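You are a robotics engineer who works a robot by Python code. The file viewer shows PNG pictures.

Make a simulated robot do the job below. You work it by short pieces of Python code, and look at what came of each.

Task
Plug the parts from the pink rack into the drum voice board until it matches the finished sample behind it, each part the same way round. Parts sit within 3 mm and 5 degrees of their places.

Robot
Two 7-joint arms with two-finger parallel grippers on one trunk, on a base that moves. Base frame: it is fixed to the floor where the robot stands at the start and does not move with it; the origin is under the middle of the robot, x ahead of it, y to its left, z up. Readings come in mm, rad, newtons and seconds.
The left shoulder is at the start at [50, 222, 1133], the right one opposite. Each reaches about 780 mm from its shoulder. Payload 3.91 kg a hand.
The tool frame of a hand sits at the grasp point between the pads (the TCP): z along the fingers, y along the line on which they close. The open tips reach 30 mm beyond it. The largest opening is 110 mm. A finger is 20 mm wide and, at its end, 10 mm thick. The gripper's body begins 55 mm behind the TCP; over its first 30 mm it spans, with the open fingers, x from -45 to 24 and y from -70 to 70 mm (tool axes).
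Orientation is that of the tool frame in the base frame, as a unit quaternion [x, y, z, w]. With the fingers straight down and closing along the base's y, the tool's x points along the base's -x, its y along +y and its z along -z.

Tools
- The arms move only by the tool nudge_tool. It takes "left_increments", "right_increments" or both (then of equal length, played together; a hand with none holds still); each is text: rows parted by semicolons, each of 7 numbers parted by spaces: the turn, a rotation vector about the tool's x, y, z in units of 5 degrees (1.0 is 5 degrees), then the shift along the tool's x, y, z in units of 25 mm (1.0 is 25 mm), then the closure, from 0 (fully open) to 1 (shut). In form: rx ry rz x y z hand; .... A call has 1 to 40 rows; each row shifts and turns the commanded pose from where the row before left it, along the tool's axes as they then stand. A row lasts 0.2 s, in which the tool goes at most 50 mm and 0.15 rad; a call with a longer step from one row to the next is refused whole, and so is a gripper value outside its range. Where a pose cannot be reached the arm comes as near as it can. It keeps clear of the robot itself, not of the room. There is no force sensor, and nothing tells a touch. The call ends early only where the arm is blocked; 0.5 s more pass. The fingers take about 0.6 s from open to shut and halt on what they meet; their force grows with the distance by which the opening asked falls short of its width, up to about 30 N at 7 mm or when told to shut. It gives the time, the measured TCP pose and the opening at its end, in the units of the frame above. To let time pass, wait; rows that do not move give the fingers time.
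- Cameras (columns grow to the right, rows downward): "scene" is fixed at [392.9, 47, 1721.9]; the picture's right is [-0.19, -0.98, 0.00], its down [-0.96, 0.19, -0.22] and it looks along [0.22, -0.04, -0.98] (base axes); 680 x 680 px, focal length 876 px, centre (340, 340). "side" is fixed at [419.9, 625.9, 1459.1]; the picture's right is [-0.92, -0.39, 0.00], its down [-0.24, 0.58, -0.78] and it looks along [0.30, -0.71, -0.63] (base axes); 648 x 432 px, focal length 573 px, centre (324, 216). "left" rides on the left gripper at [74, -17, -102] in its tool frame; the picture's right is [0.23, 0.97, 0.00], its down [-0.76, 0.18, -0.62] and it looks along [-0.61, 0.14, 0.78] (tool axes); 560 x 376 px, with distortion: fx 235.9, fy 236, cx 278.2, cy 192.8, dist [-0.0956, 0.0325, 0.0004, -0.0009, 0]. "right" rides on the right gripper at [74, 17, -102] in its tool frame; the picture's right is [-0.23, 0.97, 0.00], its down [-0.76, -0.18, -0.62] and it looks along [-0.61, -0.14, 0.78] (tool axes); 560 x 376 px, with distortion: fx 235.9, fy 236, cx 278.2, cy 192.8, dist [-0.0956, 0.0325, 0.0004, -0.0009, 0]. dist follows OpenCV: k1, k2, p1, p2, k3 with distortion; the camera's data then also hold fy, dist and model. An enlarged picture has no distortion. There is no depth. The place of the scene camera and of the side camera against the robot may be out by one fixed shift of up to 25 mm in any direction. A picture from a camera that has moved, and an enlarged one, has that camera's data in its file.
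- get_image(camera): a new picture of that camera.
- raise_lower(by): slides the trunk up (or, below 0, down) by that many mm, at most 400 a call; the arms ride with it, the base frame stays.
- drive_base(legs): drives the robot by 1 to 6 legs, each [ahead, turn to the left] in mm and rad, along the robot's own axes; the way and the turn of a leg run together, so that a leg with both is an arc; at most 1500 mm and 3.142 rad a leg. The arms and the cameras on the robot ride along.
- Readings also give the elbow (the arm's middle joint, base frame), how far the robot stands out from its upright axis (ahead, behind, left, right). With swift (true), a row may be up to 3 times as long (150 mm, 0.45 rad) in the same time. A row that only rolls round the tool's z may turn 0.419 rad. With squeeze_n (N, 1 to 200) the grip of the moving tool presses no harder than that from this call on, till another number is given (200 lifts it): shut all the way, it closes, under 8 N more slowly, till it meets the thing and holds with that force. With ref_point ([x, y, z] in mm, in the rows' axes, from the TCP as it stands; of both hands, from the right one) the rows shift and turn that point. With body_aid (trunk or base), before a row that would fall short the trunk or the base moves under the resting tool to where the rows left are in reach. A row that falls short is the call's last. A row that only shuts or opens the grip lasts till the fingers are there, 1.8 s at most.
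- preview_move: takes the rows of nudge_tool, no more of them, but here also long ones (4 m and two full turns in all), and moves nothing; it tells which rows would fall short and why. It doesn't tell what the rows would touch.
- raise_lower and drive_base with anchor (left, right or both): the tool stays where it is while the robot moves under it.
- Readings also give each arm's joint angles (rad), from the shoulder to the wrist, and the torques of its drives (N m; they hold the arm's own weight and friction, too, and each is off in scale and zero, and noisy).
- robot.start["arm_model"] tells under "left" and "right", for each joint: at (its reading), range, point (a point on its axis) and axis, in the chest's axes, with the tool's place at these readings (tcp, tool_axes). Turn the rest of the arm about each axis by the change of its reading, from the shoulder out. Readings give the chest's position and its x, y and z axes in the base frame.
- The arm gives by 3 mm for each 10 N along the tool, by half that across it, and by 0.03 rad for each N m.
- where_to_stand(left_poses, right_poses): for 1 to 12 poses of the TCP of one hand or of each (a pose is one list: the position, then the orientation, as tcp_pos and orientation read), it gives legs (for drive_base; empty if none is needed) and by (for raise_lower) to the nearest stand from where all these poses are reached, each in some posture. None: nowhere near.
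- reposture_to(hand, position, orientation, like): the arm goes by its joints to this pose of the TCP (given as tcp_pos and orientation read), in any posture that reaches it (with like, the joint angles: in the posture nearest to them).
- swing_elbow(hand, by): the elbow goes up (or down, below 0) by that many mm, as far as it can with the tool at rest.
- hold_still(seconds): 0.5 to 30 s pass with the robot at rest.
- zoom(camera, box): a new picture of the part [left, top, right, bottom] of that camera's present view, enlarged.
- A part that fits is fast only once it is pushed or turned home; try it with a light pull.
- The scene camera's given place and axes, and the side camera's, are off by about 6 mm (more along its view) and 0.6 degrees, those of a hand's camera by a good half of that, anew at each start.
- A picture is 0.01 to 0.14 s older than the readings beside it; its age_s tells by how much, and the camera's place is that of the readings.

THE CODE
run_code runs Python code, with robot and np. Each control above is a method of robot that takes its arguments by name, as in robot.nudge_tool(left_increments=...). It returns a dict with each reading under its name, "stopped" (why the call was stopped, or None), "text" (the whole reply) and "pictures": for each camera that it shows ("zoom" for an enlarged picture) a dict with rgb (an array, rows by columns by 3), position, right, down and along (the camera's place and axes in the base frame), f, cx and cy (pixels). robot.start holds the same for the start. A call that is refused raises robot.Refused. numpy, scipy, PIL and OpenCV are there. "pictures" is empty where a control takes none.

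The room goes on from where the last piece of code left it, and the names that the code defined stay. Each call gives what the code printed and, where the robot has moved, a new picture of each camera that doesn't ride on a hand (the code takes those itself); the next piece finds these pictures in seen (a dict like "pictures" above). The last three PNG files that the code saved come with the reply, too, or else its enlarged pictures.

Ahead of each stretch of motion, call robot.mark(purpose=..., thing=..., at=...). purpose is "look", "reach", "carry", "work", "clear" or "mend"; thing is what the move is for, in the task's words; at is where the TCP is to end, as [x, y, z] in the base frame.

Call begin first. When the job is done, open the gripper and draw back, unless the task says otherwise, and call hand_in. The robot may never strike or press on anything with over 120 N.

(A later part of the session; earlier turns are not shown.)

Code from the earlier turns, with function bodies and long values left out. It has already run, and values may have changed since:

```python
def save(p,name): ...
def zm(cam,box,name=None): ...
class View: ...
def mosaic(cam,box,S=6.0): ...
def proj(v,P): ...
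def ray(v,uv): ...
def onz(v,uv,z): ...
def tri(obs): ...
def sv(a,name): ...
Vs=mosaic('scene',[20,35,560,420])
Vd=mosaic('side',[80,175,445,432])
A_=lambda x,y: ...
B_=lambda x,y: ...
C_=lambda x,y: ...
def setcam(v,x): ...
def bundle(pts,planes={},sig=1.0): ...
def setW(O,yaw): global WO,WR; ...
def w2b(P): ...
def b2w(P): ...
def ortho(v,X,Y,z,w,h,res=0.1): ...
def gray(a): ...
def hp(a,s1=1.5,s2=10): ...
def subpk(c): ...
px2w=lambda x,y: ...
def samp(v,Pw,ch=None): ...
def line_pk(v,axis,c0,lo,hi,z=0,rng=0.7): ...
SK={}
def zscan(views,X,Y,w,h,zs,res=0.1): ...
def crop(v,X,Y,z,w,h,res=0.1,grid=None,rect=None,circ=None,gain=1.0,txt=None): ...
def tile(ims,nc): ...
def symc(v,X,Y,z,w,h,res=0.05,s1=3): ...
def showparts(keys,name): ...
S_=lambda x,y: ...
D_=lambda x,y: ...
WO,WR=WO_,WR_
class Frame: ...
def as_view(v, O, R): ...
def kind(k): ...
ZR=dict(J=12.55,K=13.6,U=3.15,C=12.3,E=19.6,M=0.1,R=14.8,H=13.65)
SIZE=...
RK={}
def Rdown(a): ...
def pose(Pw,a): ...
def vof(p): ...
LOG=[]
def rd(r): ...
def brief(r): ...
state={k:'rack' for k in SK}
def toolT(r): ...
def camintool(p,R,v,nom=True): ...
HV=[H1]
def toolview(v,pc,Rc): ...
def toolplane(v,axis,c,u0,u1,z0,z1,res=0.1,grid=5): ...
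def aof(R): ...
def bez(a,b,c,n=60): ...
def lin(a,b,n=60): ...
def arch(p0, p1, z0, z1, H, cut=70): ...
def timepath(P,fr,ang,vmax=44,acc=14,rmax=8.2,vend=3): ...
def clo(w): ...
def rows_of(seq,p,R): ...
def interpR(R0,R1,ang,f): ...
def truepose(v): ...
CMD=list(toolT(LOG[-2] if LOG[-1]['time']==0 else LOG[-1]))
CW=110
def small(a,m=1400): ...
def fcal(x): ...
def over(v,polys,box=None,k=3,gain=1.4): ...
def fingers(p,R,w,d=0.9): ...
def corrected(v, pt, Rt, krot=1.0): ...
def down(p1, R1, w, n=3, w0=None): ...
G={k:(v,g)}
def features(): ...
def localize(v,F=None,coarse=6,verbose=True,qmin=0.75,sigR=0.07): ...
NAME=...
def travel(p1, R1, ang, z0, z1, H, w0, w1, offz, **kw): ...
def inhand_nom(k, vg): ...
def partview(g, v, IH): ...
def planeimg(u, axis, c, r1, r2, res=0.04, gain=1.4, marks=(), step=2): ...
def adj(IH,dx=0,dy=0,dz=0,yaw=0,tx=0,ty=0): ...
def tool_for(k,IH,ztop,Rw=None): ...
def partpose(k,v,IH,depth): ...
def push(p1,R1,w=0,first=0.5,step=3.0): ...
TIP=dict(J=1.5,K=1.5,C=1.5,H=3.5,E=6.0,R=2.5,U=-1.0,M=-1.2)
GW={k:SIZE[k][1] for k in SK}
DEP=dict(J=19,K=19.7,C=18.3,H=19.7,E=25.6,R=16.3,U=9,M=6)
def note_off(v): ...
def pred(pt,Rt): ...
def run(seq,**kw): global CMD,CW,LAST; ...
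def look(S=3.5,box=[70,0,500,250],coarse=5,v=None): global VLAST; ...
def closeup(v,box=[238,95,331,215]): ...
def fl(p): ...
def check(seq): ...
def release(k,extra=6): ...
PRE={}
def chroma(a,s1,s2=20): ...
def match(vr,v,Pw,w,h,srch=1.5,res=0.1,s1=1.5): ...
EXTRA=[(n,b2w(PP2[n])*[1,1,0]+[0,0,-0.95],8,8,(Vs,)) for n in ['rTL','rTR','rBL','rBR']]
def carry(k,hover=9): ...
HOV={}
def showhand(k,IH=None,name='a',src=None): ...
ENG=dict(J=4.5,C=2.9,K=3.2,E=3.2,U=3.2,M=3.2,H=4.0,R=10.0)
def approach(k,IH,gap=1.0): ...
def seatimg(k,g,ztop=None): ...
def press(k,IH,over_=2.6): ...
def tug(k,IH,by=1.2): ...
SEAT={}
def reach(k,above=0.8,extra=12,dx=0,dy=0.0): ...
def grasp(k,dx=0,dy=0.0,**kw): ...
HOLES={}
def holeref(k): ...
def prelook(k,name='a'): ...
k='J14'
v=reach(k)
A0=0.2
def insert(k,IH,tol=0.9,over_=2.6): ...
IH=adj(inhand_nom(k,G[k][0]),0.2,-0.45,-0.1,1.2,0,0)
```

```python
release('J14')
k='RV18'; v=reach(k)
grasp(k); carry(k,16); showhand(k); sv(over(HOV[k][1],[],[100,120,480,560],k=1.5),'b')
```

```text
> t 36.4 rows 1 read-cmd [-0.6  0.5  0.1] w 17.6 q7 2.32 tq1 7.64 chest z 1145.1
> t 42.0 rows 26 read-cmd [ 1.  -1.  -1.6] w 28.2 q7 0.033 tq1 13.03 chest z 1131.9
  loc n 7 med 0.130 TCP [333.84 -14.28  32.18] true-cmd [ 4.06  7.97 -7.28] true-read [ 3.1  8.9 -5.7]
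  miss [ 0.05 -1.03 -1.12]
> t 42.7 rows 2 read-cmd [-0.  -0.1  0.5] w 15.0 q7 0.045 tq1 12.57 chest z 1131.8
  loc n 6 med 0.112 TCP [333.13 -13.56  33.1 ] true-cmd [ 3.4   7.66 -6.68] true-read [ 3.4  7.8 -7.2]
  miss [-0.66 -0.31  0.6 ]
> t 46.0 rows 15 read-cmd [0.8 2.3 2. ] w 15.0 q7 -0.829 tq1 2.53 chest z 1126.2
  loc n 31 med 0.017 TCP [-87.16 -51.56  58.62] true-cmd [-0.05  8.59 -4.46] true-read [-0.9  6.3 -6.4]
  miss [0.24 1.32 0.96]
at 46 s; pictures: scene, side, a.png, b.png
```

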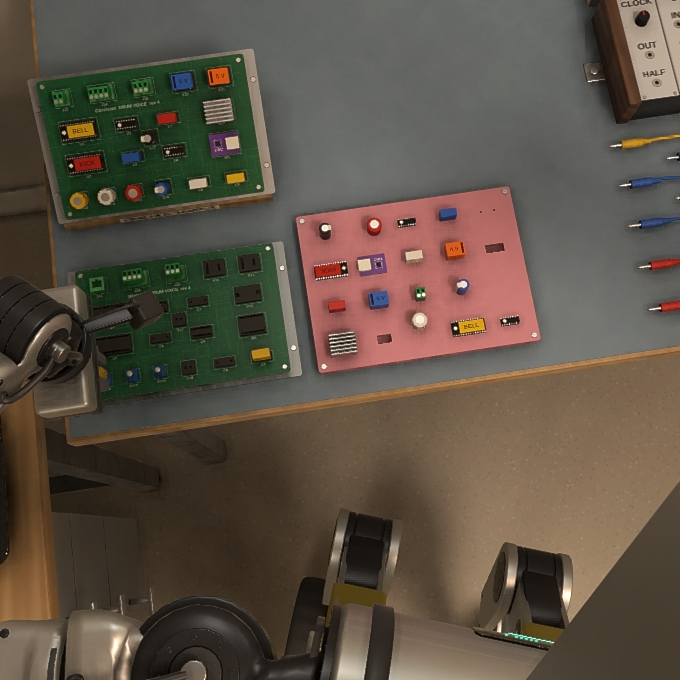

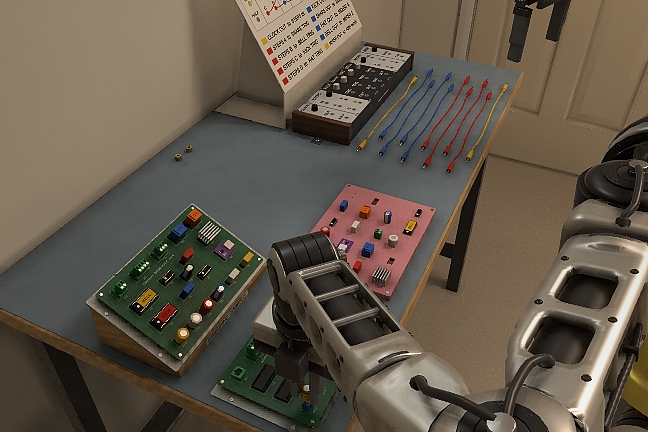

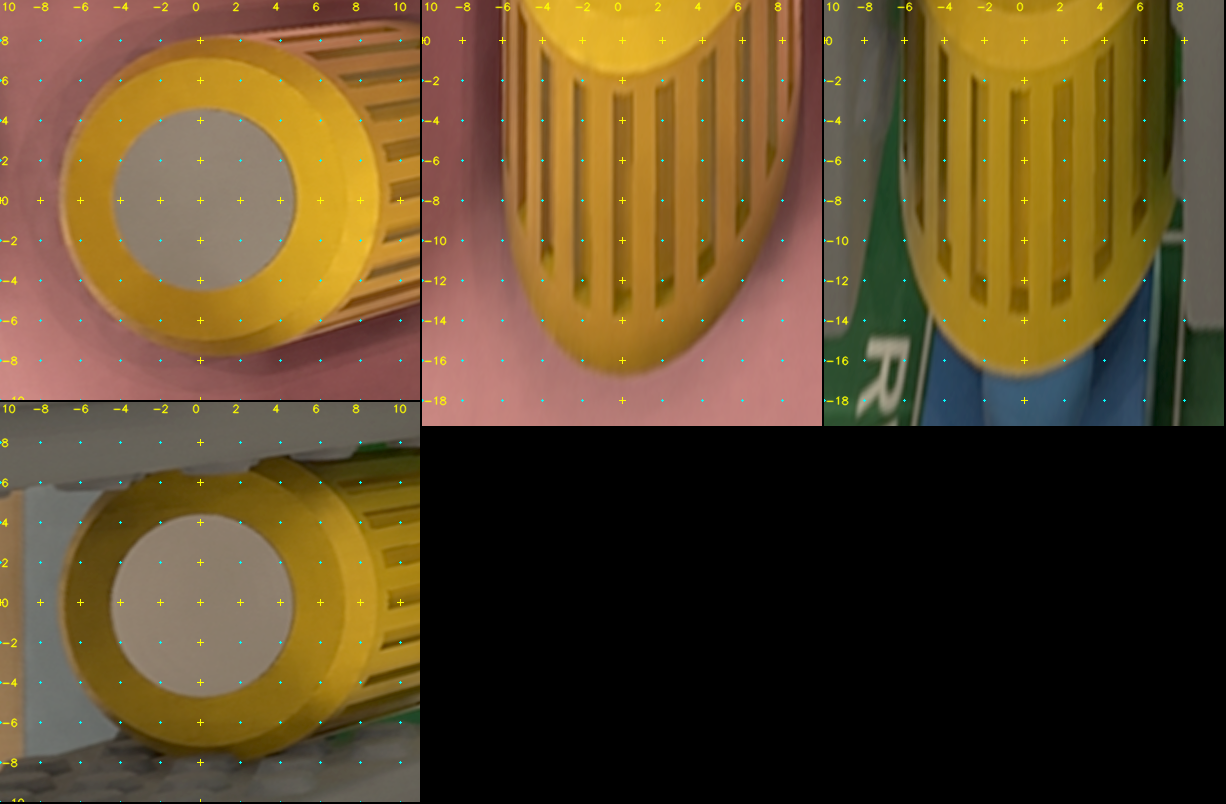

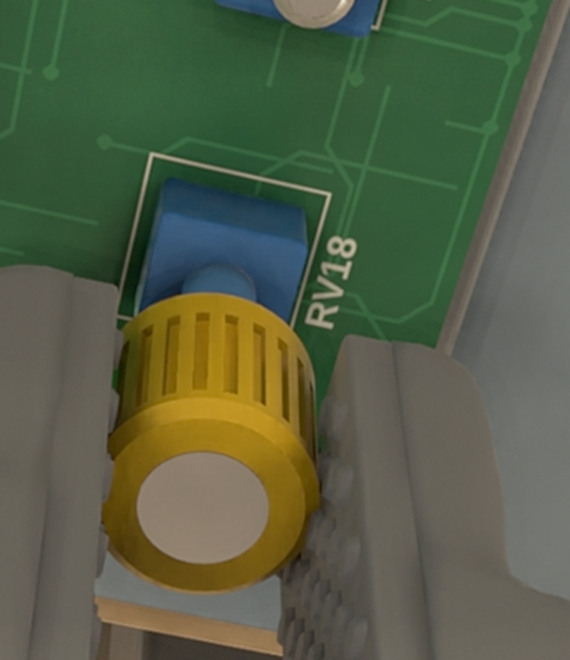

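```python
DEP['R']=16.5; ENG['R']=10.2
IH=adj(inhand_nom(k,G[k][0]),0.1,-0.15,0,0,0,0)
print(insert(k,IH))
```

```text
> t 46.8 rows 2 read-cmd [0.6 0.8 1.2] w 15.0 q7 -0.827 tq1 2.33 chest z 1126.1
  loc n 29 med 0.018 TCP [-88.4  -53.65  52.3 ] true-cmd [-0.95  7.67 -5.01] true-read [-1.5  6.9 -6.3]
PART top dXY [-0.88 -0.97] above seat 10.64 tip dXY [-0.87 -1.02] tip z 17.49 rot [-0.15 -0.05 -0.06]
> t 48.4 rows 6 read-cmd [ 0.1 -0.   4.4] w 15.0 q7 -0.812 tq1 1.06 chest z 1126.5
  loc n 30 med 0.014 TCP [-87.53 -52.64  41.81] true-cmd [-0.98  7.75 -2.26] true-read [-1.   7.8 -6.6]
PART top dXY [-0.08  0.12] above seat 0.15 tip dXY [-0.12  0.15] tip z 7.00 rot [ 0.11  0.14 -0.02]
  preload mm 2.75
> t 48.9 rows 1 read-cmd [-0.  -0.1  0.4] w 15.0 q7 -0.81 tq1 2.4 chest z 1126.8
  loc n 29 med 0.017 TCP [-87.51 -52.62  41.85] true-cmd [-0.96  7.78 -6.17] true-read [-0.9  7.8 -6.6]
  rise under pull 0.04
True
at 49 s; pictures: scene, side, s.png
```

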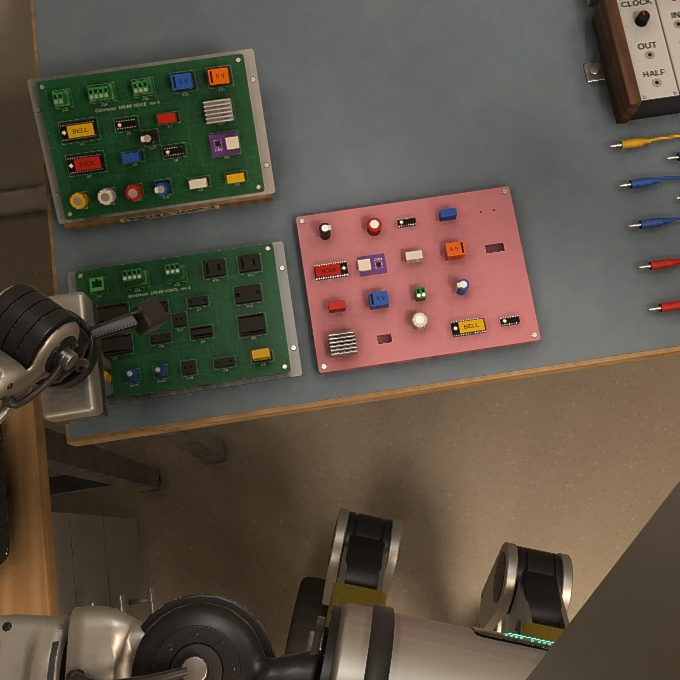

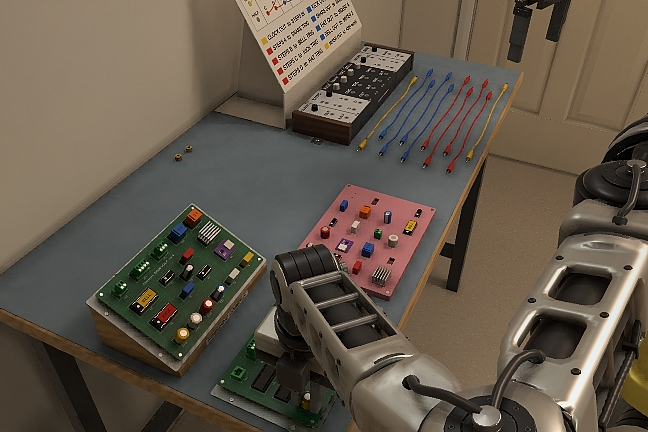

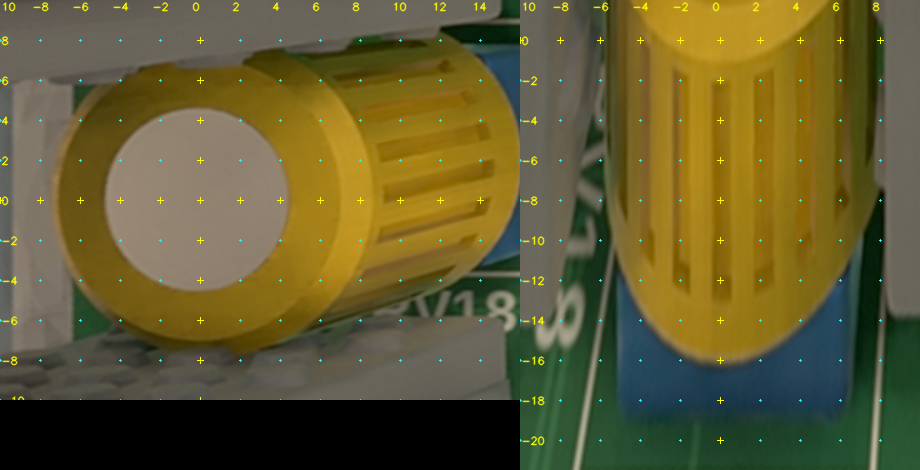

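```python
release('RV18')
k='U4'; v=reach(k,above=2.5); print([(o[0],round(float(o[3]),2)) for o in v.ob],v.err.round(2).tolist())
pre=as_view(PRE[k][1],w2b([*RK[k],ZR['U']]),WR)
sv(tile([planeimg(pre,2,0,(-13,16),(-8,8),0.04),planeimg(pre,0,10.15,(-8,8),(-10,3),0.04)],2),'a')
```

```text
> t 49.4 rows 1 read-cmd [0.5 1.7 1.1] w 21.8 q7 -0.805 tq1 2.5 chest z 1127.0
> t 53.1 rows 16 read-cmd [-0.8  1.1 -0.7] w 21.1 q7 0.161 tq1 12.59 chest z 1131.3
  loc n 8 med 0.095 TCP [349.01 -53.43  31.68] true-cmd [ 3.64  9.08 -6.46] true-read [ 4.4  8.  -5.8]
  miss [-0.48  0.27  0.18]
[('K11', 0.98), ('U1', 0.94), ('U1t', 0.99), ('U4', 0.98), ('C16', 0.87), ('rBR', 0.94), ('hC9', 0.99), ('hJ14', 0.9)] [[0.03, 0.07], [-0.01, 0.02], [-0.02, 0.01], [0.03, 0.17], [0.02, 0.01], [-0.08, -0.07], [0.02, -0.24], [-0.02, -0.18]]
at 53 s; pictures: scene, side, a.png
```

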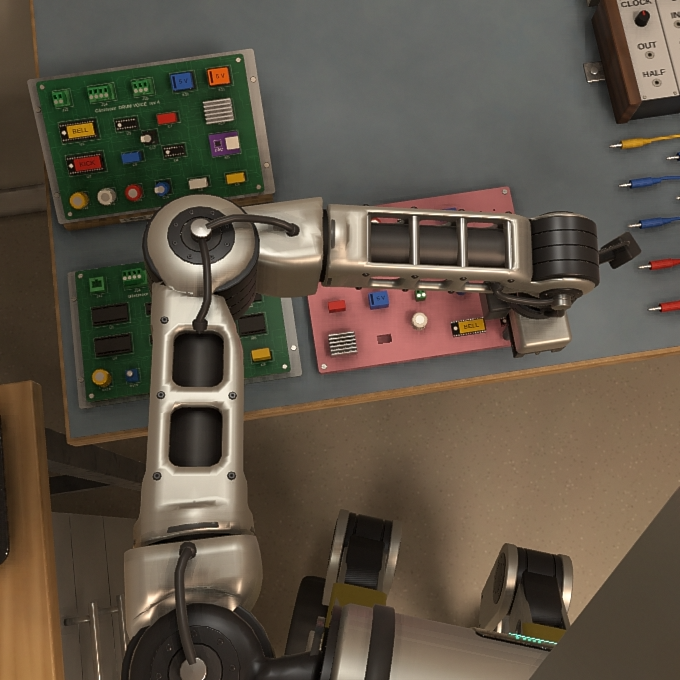

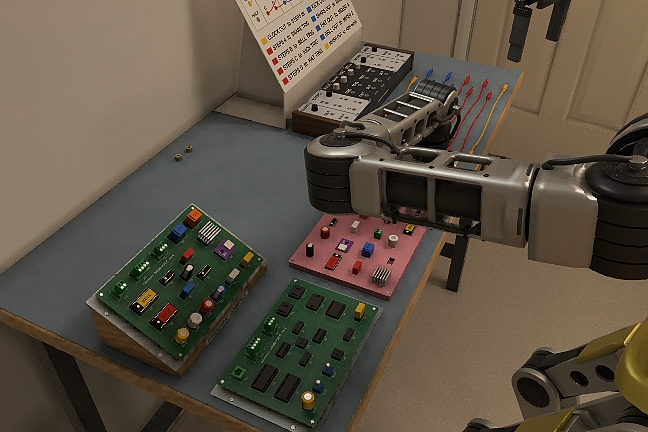

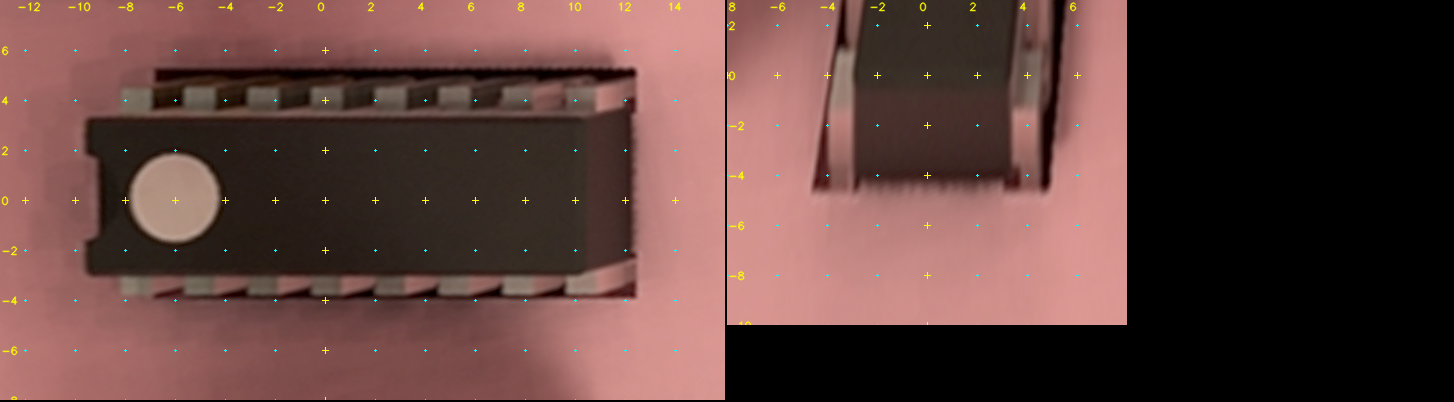

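```python
grasp(k,squeeze_n=20)
print(LAST['left_width'])
assert 5<LAST['left_width']<9
carry(k,8); showhand(k); sv(over(HOV[k][1],[],[100,200,480,560],k=2),'b')
```

```text
> t 54.0 rows 2 read-cmd [-0.7 -0.1 -0.1] w 7.5 q7 0.161 tq1 11.29 chest z 1131.3
  loc n 5 med 0.068 TCP [349.83 -53.97  29.3 ] true-cmd [ 3.98  8.81 -6.16] true-read [ 4.7  8.9 -6.1]
  miss [ 0.34 -0.27  0.3 ]
7.5
> t 57.0 rows 13 read-cmd [-0.8 -0.9 -1.3] w 7.5 q7 -0.485 tq1 5.9 chest z 1135.1
  loc n 30 med 0.014 TCP [ 19.5  -17.34  42.35] true-cmd [-0.38  7.27 -6.87] true-read [ 0.4  8.2 -5.6]
  miss [-1.07 -0.81 -1.4 ]
at 57 s; pictures: scene, side, a.png, b.png
```

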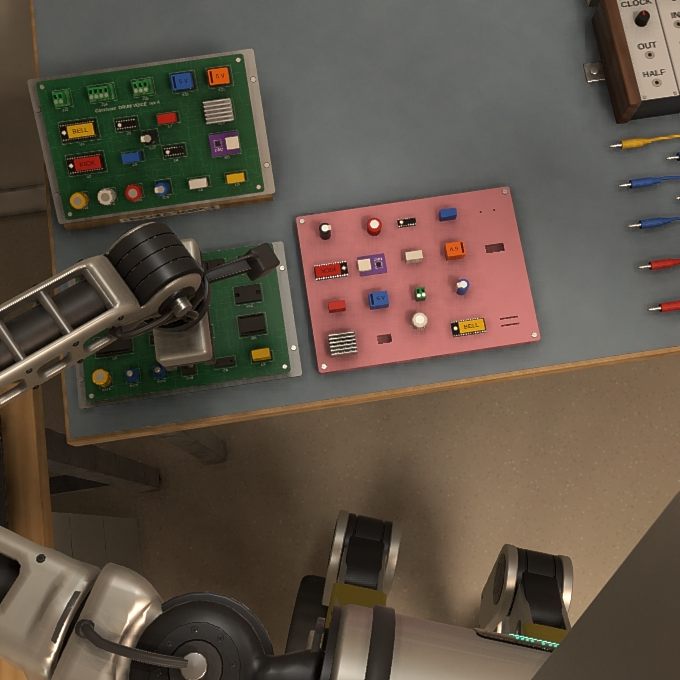

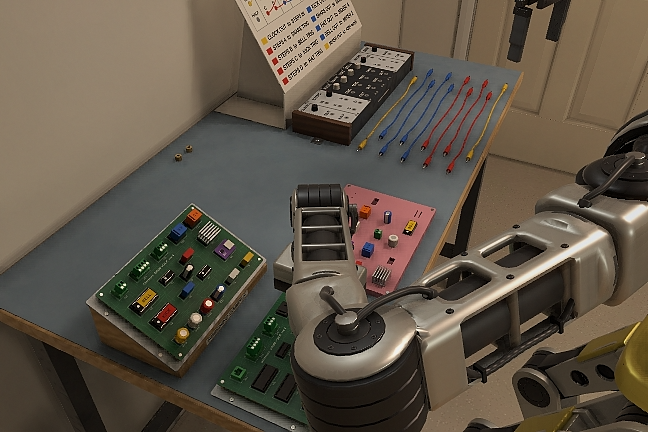

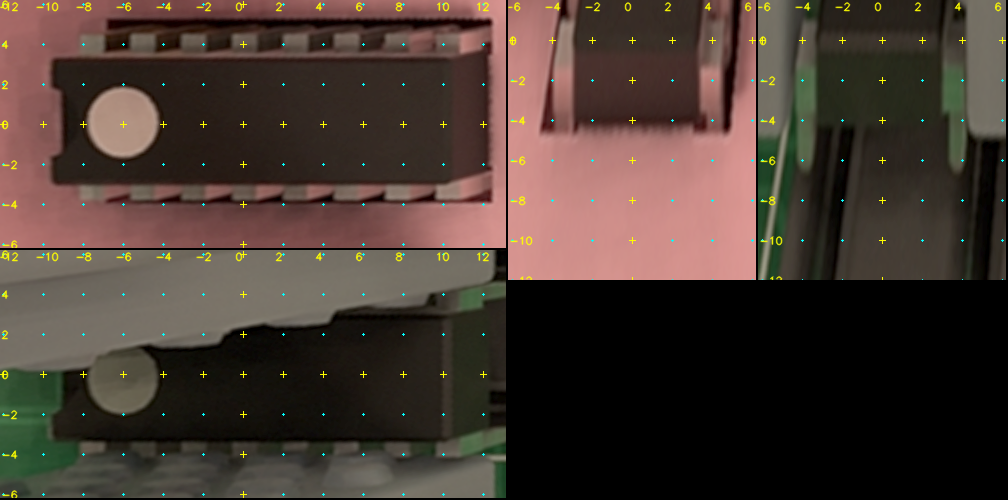

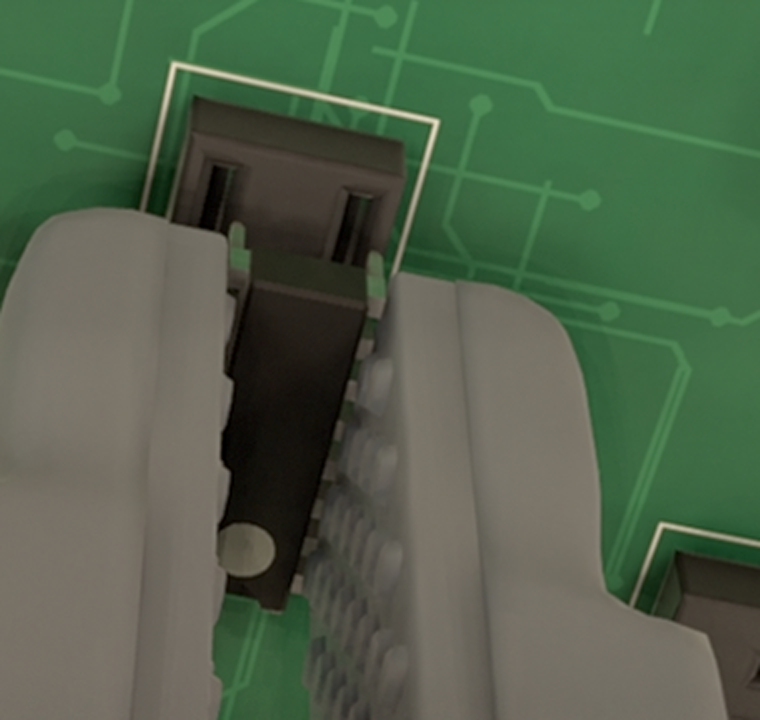

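```python
DEP['U']=8.6; ENG['U']=3.6
print(holeref(k))
IH=adj(inhand_nom(k,G[k][0]),0.12,-0.25,0,0,0,0)
print(insert(k,IH))
```

```text
0.9989939144091088
> t 57.6 rows 2 read-cmd [0.4 0.1 0.2] w 7.5 q7 -0.483 tq1 5.95 chest z 1135.1
  loc n 30 med 0.012 TCP [ 21.13 -16.2   41.36] true-cmd [ 0.31  7.35 -5.86] true-read [-0.1  7.3 -6.1]
PART top dXY [0.73 0.06] above seat 5.61 tip dXY [0.74 0.05] tip z 6.61 rot [-0.04 -0.1  -0.  ]
> t 58.6 rows 4 read-cmd [-0.2 -0.4  3.1] w 7.5 q7 -0.483 tq1 4.2 chest z 1135.3
  loc n 31 med 0.016 TCP [ 20.42 -16.22  35.97] true-cmd [ 0.28  7.41 -3.04] true-read [ 0.4  7.8 -6.2]
PART top dXY [0.   0.06] above seat 0.22 tip dXY [0.01 0.07] tip z 1.22 rot [ 0.01 -0.06 -0.02]
  preload mm 2.82
> t 59.5 rows 1 read-cmd [0.4 0.8 0.5] w 7.5 q7 -0.487 tq1 7.02 chest z 1135.1
  loc n 31 med 0.015 TCP [ 20.4  -15.68  36.79] true-cmd [ 0.26  7.95 -6.24] true-read [-0.1  7.1 -6.8]
  rise under pull 0.82
False
at 60 s; pictures: scene, side, s.png
```

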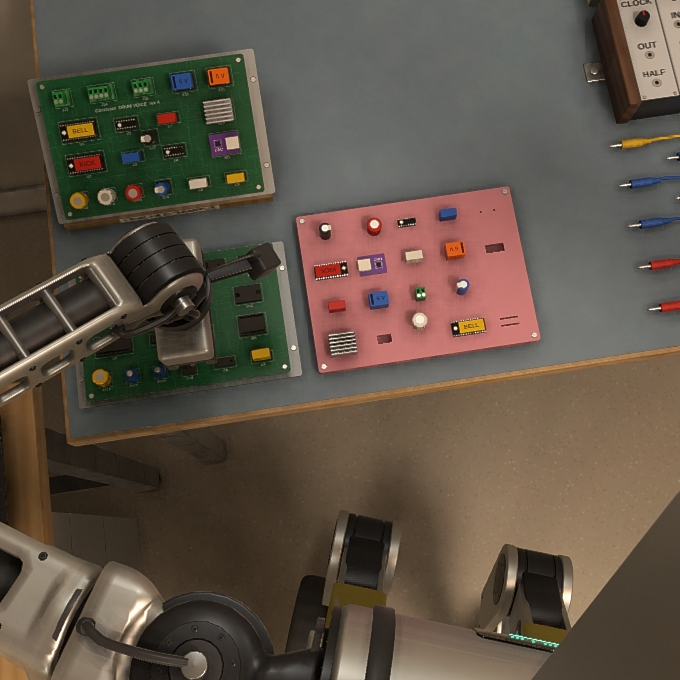

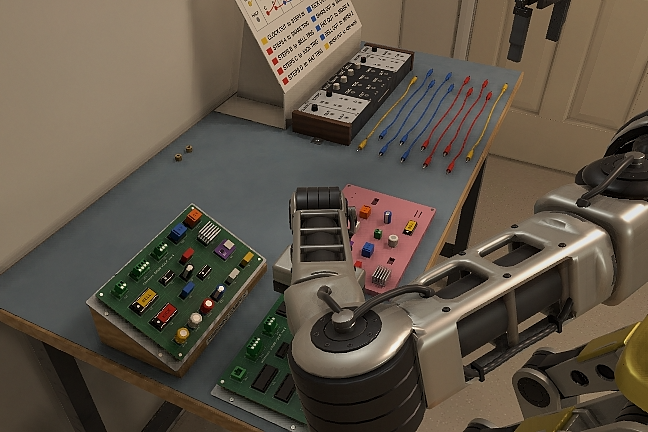

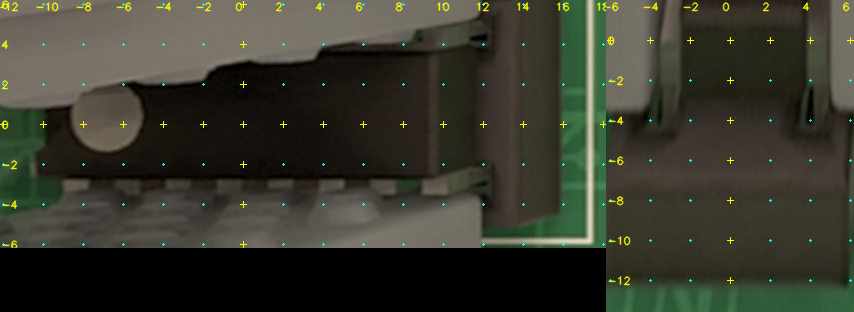

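```python
print([ (d['left_joint torques'][0],d['left_joint torques'][2],d['left_joint torques'][5]) for d in LOG[-7:]])
p1=CMD[0]+WR@np.array([0,-0.5,0.5])
robot.mark(purpose='mend',thing=NAME[k],at=fl(p1))
run([(CMD[0],CMD[1],13),(p1,CMD[1],13),(p1,CMD[1],0)],squeeze_n=200)
v=look(); g=closeup(v); sv(seatimg(k,g),'s'); sv(over(g,[],[100,200,480,560],k=2),'b')
```

```text
[(2.5, 4.63, -0.06), (12.59, 5.73, -0.1), (11.29, 5.24, -0.1), (5.9, 4.95, -0.11), (5.95, 4.78, -0.11), (4.2, 3.86, -0.22), (7.02, 5.97, -0.17)]
> t 60.7 rows 3 read-cmd [ 0.8  1.  -0.4] w 7.2 q7 -0.482 tq1 6.1 chest z 1135.1
  loc n 31 med 0.017 TCP [ 21.27 -15.96  37.26] true-cmd [ 1.12  8.16 -6.27] true-read [ 0.3  7.2 -5.9]
at 61 s; pictures: scene, side, s.png, b.png
```

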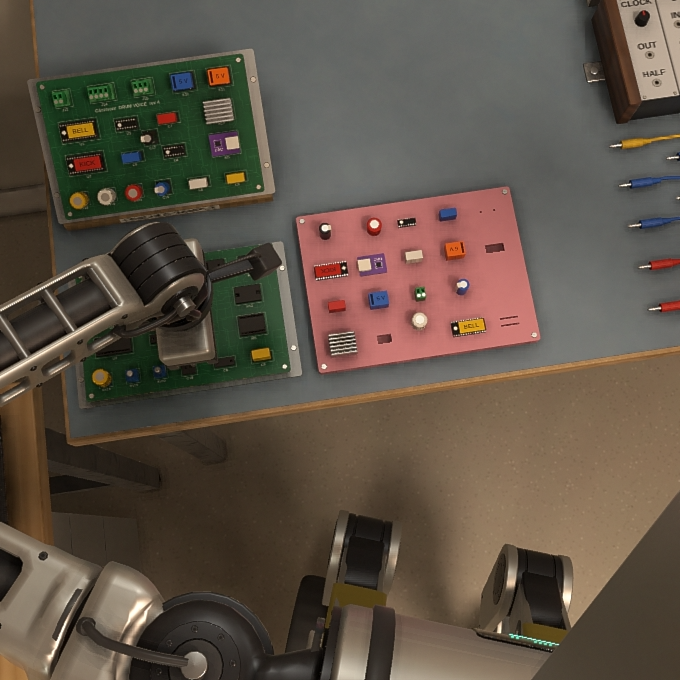

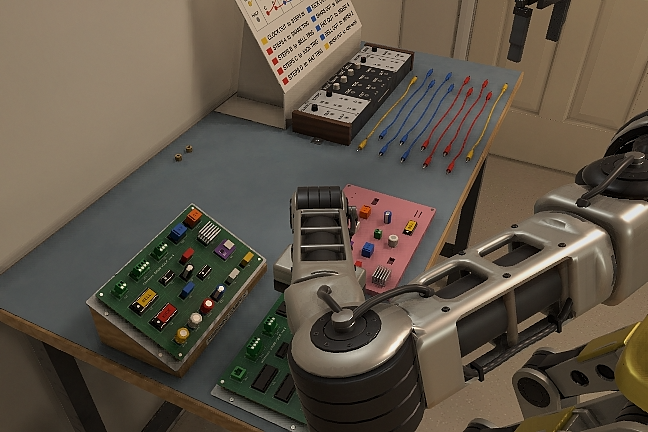

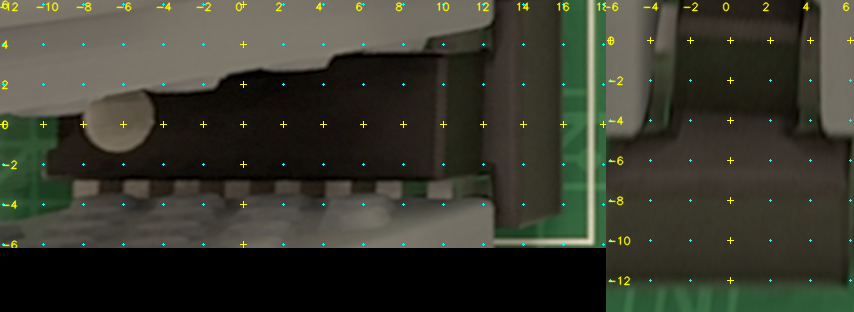

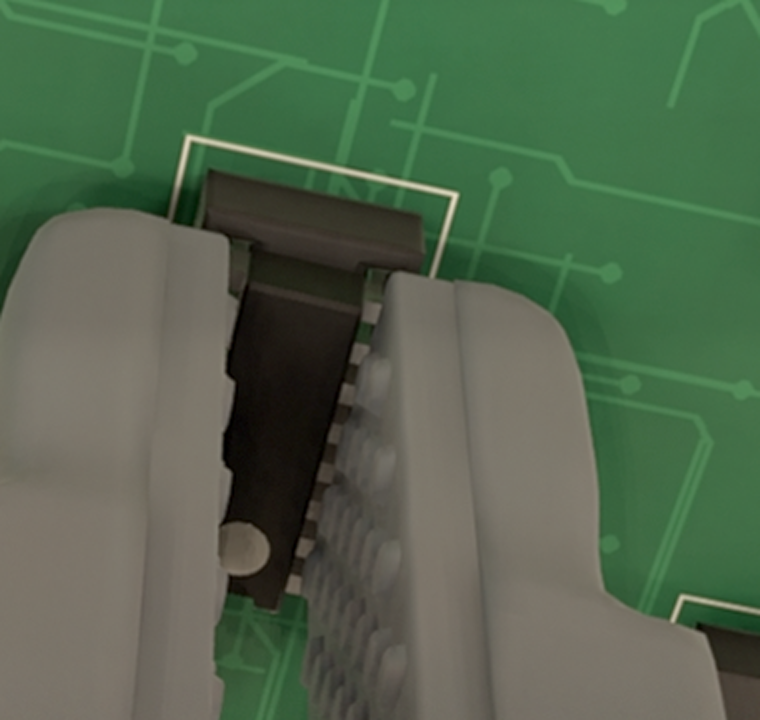

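```python
v=HV[-1]
IH=(v.Rt.T@(w2b([SK[k][0],SK[k][1]+0.25,9.85])-v.pt),v.Rt.T@WR)
e=press(k,IH,3.6)
if e<0.5: tug(k,IH); sv(seatimg(k,SEAT[k][1]),'s')
```

```text
> t 61.5 rows 3 read-cmd [0.8 1.  3.5] w 7.2 q7 -0.482 tq1 4.37 chest z 1135.2
  loc n 31 med 0.018 TCP [ 21.23 -16.13  37.26] true-cmd [ 1.09  8.24 -2.42] true-read [ 0.3  7.2 -5.9]
PART top dXY [-0.03  0.13] above seat 0.25 tip dXY [-0.03  0.14] tip z 1.25 rot [ 0.1  -0.01 -0.  ]
  preload mm 3.85
> t 62.0 rows 1 read-cmd [ 0.8  1.1 -1.6] w 7.2 q7 -0.483 tq1 7.51 chest z 1134.9
  loc n 31 med 0.015 TCP [ 21.22 -16.1   37.23] true-cmd [ 1.08  8.27 -7.5 ] true-read [ 0.3  7.2 -5.9]
  rise under pull -0.04
at 62 s; pictures: scene, side, s.png
```

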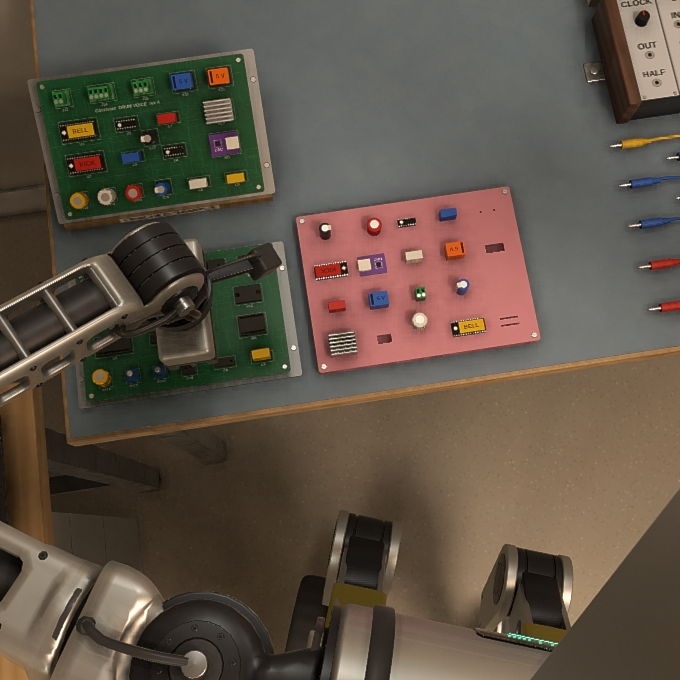

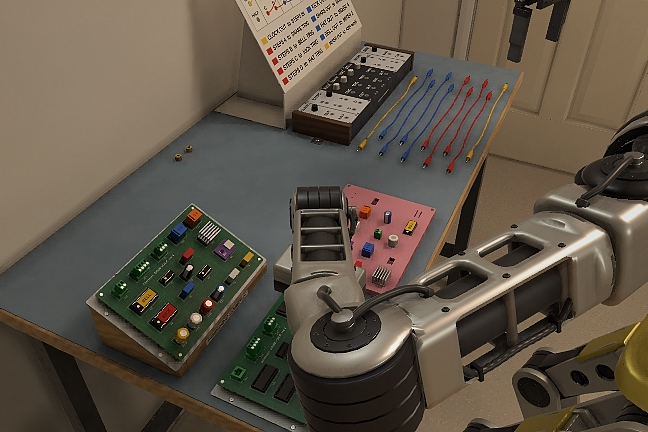

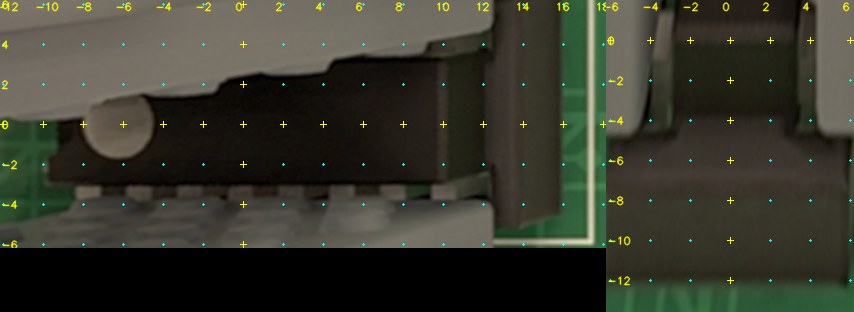

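```python
TIP['U']=0.5; TIP.update(J=2.0,K=2.0,C=2.0)
def fetch(k,hover=None,**kw):
    reach(k,**kw); grasp(k)
    w=LAST['left_width']; assert GW[k]-3<w<GW[k]+1,w
    carry(k,ENG[kind(k)]+4.5 if hover is None else hover); showhand(k); print('hole',holeref(k))
release('U4')
k='C6'; fetch(k)
```

```text
> t 63.2 rows 1 read-cmd [0.6 0.2 2. ] w 14.2 q7 -0.48 tq1 5.85 chest z 1135.1
> t 66.4 rows 13 read-cmd [ 1.5  0.2 -0.6] w 20.3 q7 -0.281 tq1 14.21 chest z 1131.8
  loc n 11 med 0.070 TCP [305.26  74.5   32.69] true-cmd [ 4.98  8.95 -6.52] true-read [ 3.5  8.7 -6. ]
  miss [ 1.23  0.85 -0.11]
> t 67.1 rows 2 read-cmd [ 1.1 -0.7  1.2] w 7.8 q7 -0.272 tq1 13.8 chest z 1131.8
  loc n 10 med 0.062 TCP [303.56  74.1   32.87] true-cmd [ 4.51  9.4  -5.64] true-read [ 3.5 10.1 -6.9]
  miss [-0.47  0.45  0.87]
> t 70.9 rows 14 read-cmd [0.  1.5 1. ] w 7.8 q7 -0.632 tq1 5.38 chest z 1131.8
  loc n 34 med 0.015 TCP [-25.23 -15.11  46.82] true-cmd [-0.66  8.5  -5.66] true-read [-0.7  7.  -6.6]
  miss [-0.63  0.67 -0.05]
hole 1.0
at 71 s; pictures: scene, side, a.png
```

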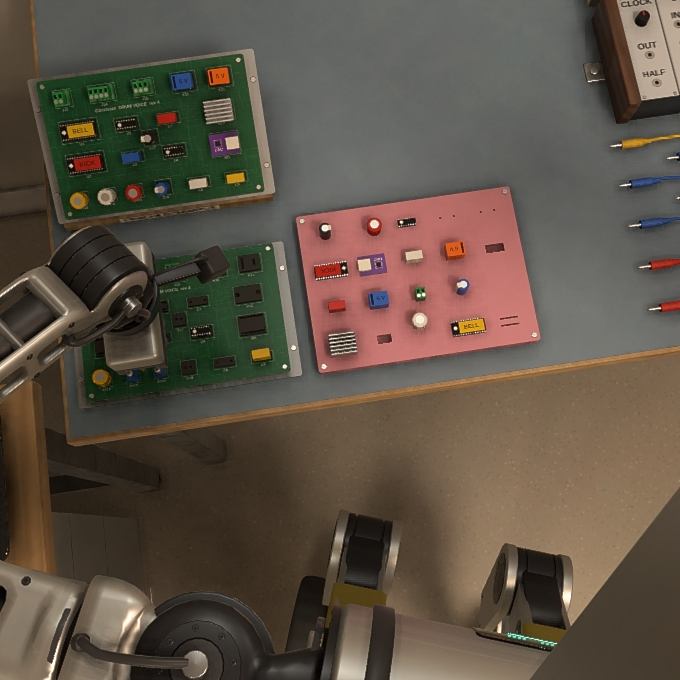

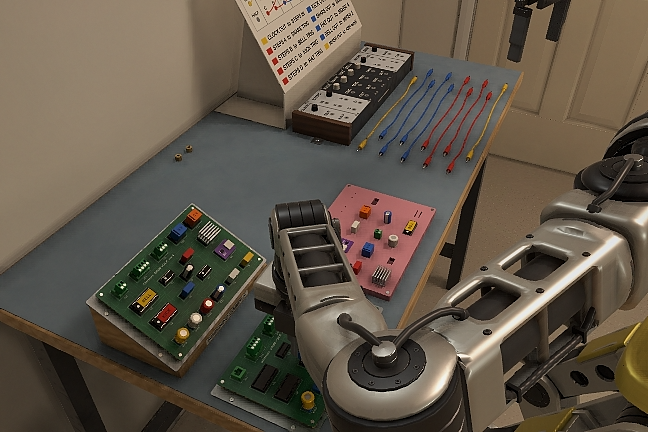

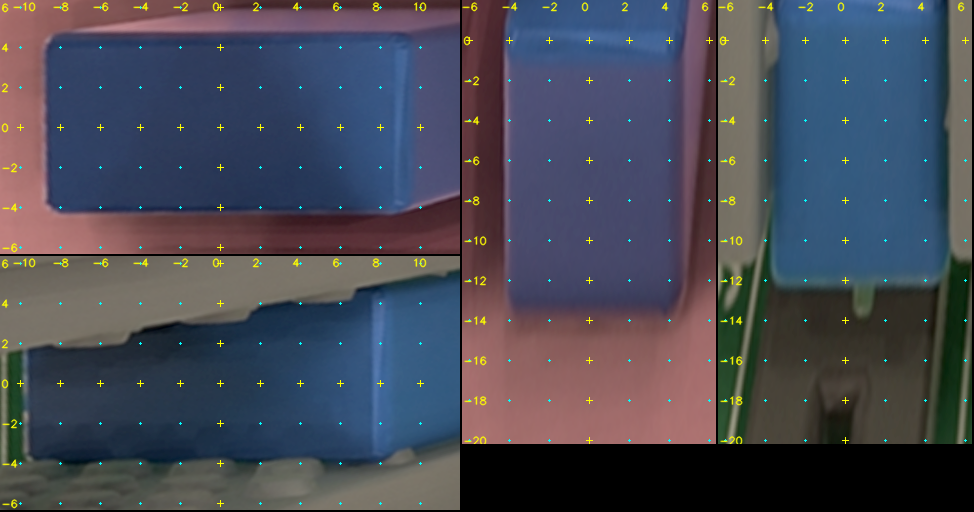

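```python
IH0=inhand_nom(k,G[k][0])
us=[as_view(PRE[k][1],w2b([*RK[k],ZR['C']]),WR),partview(G[k][1],G[k][0],IH0),partview(HOV[k][1],HOV[k][0],IH0)]
sv(tile([planeimg(u,2,0,(-11,18),(-6,7),0.025,gain=1.6) for u in us],1),'a')
uv=proj(Vd,w2b([*SK[k][:2],20])); c=(uv-[Vd.cx,Vd.cy])/6+[324,216]
d1=mosaic('side',[c[0]-54,c[1]-36,c[0]+54,c[1]+36]); sv(d1.img,'b')
```

```text
at 71 s; pictures: a.png, b.png
```

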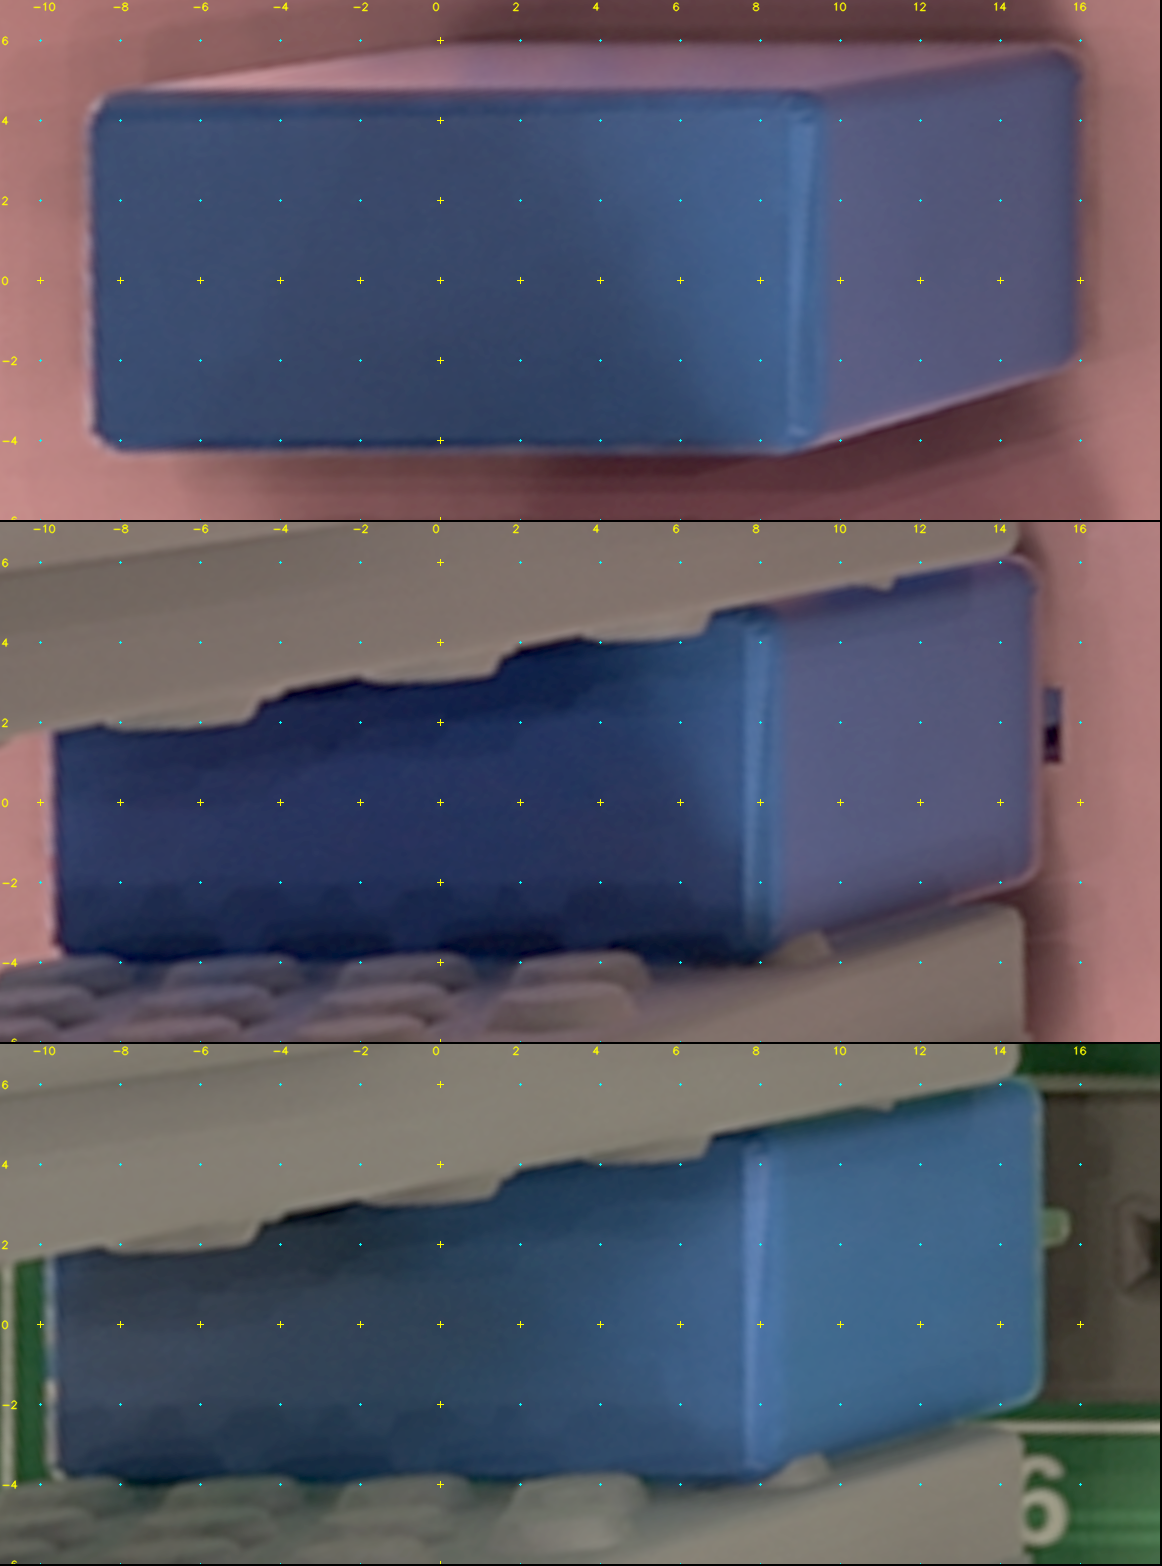

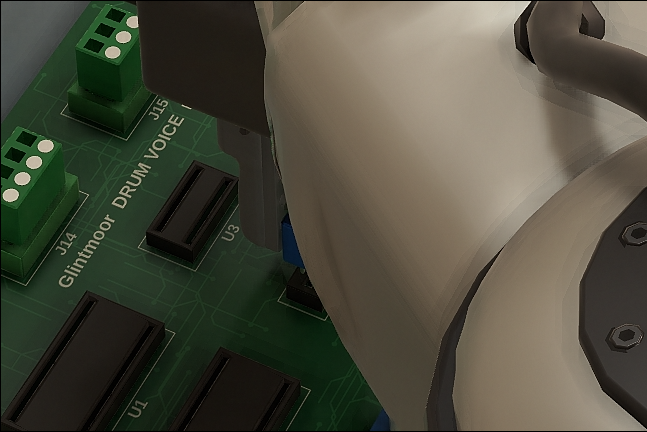

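```python
d1.pos=Vd.pos.copy(); d1.R=Vd.R.copy()
def boxlines(v,IH,w,h,H,col):
    p=v.pt+v.Rt@IH[0]; R=v.Rt@IH[1]; L=[]
    c=np.array([[-w/2,-h/2],[w/2,-h/2],[w/2,h/2],[-w/2,h/2],[-w/2,-h/2]])
    for z in (0,-H): L.append(np.c_[c,np.full(5,z)])
    for q in c[:4]: L.append(np.array([[*q,0],[*q,-H]]))
    return [(l@R.T+p,col) for l in L]
v=HOV[k][0]
sv(tile([over(d1,boxlines(v,adj(IH0,dx,0.5,dz),18,8.8,13.8,(255,255,0))+fingers(v.pt,v.Rt,7.8),[240,180,340,320],5) for dx,dz in [(-0.85,0),(-0.35,0.85),(0.15,1.7)]],3),'a')
```

```text
at 71 s; pictures: a.png
```

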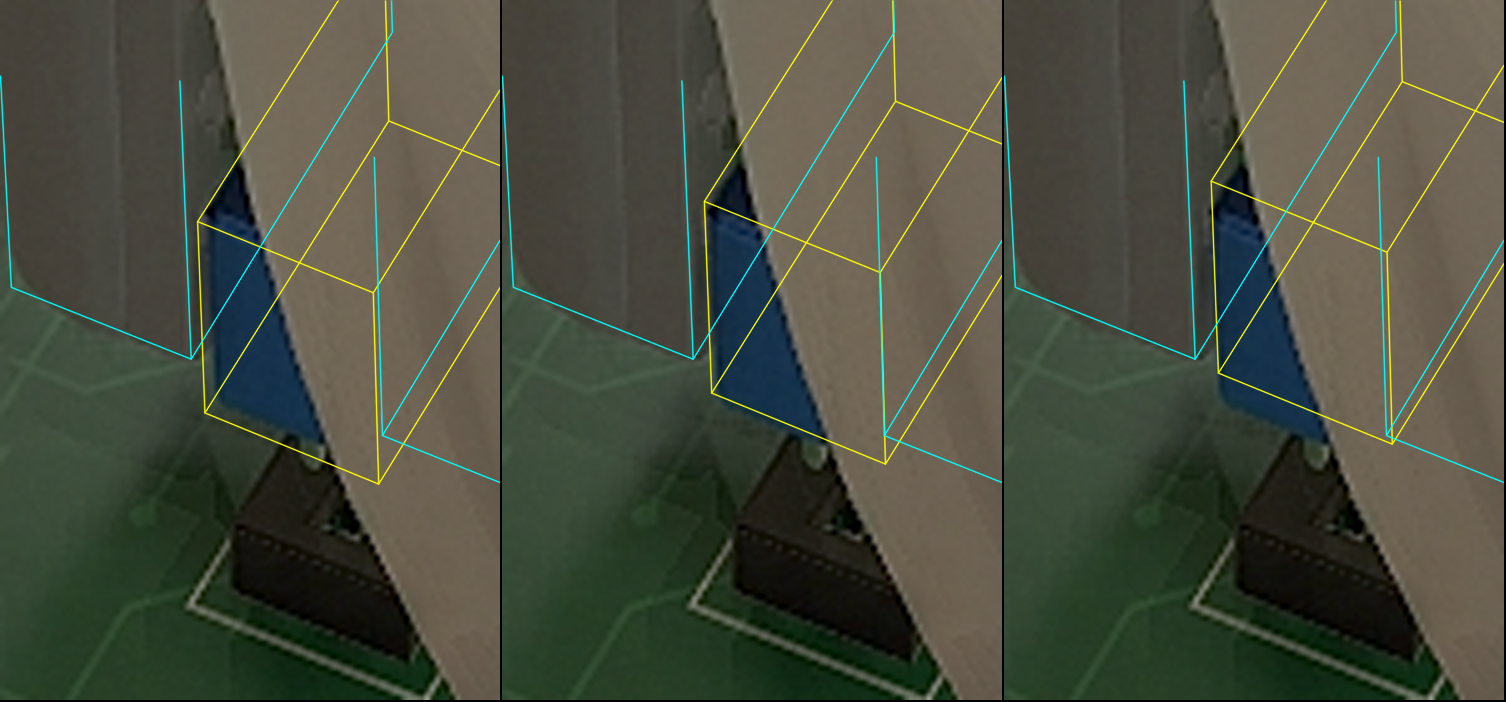

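```python
IH=adj(IH0,-0.4,0.5,0.75,0,0,0)
ok=insert(k,IH,over_=3.0); print(ok)
```

```text
> t 71.7 rows 2 read-cmd [-0.1  1.3  1.8] w 7.8 q7 -0.621 tq1 4.6 chest z 1131.8
  loc n 34 med 0.011 TCP [-23.39 -15.68  43.61] true-cmd [ 0.14  9.1  -4.67] true-read [ 0.3  7.8 -6.4]
PART top dXY [0.77 0.64] above seat 4.89 tip dXY [0.73 0.68] tip z 6.59 rot [ 0.12  0.11 -0.05]
> t 72.7 rows 4 read-cmd [0.  0.8 5.5] w 7.8 q7 -0.618 tq1 1.95 chest z 1132.6
  loc n 35 med 0.014 TCP [-24.09 -16.33  39.17] true-cmd [ 0.25  9.05 -1.23] true-read [ 0.2  8.3 -6.7]
PART top dXY [-0.    0.04] above seat 0.44 tip dXY [-0.1   0.11] tip z 2.15 rot [0.24 0.33 0.02]
  preload mm 3.44
> t 73.2 rows 1 read-cmd [0.  0.8 0.9] w 7.8 q7 -0.618 tq1 4.36 chest z 1131.9
  loc n 35 med 0.013 TCP [-24.07 -16.33  39.18] true-cmd [ 0.27  9.05 -5.86] true-read [ 0.3  8.3 -6.8]
  rise under pull 0.01
True
at 73 s; pictures: scene, side, s.png
```

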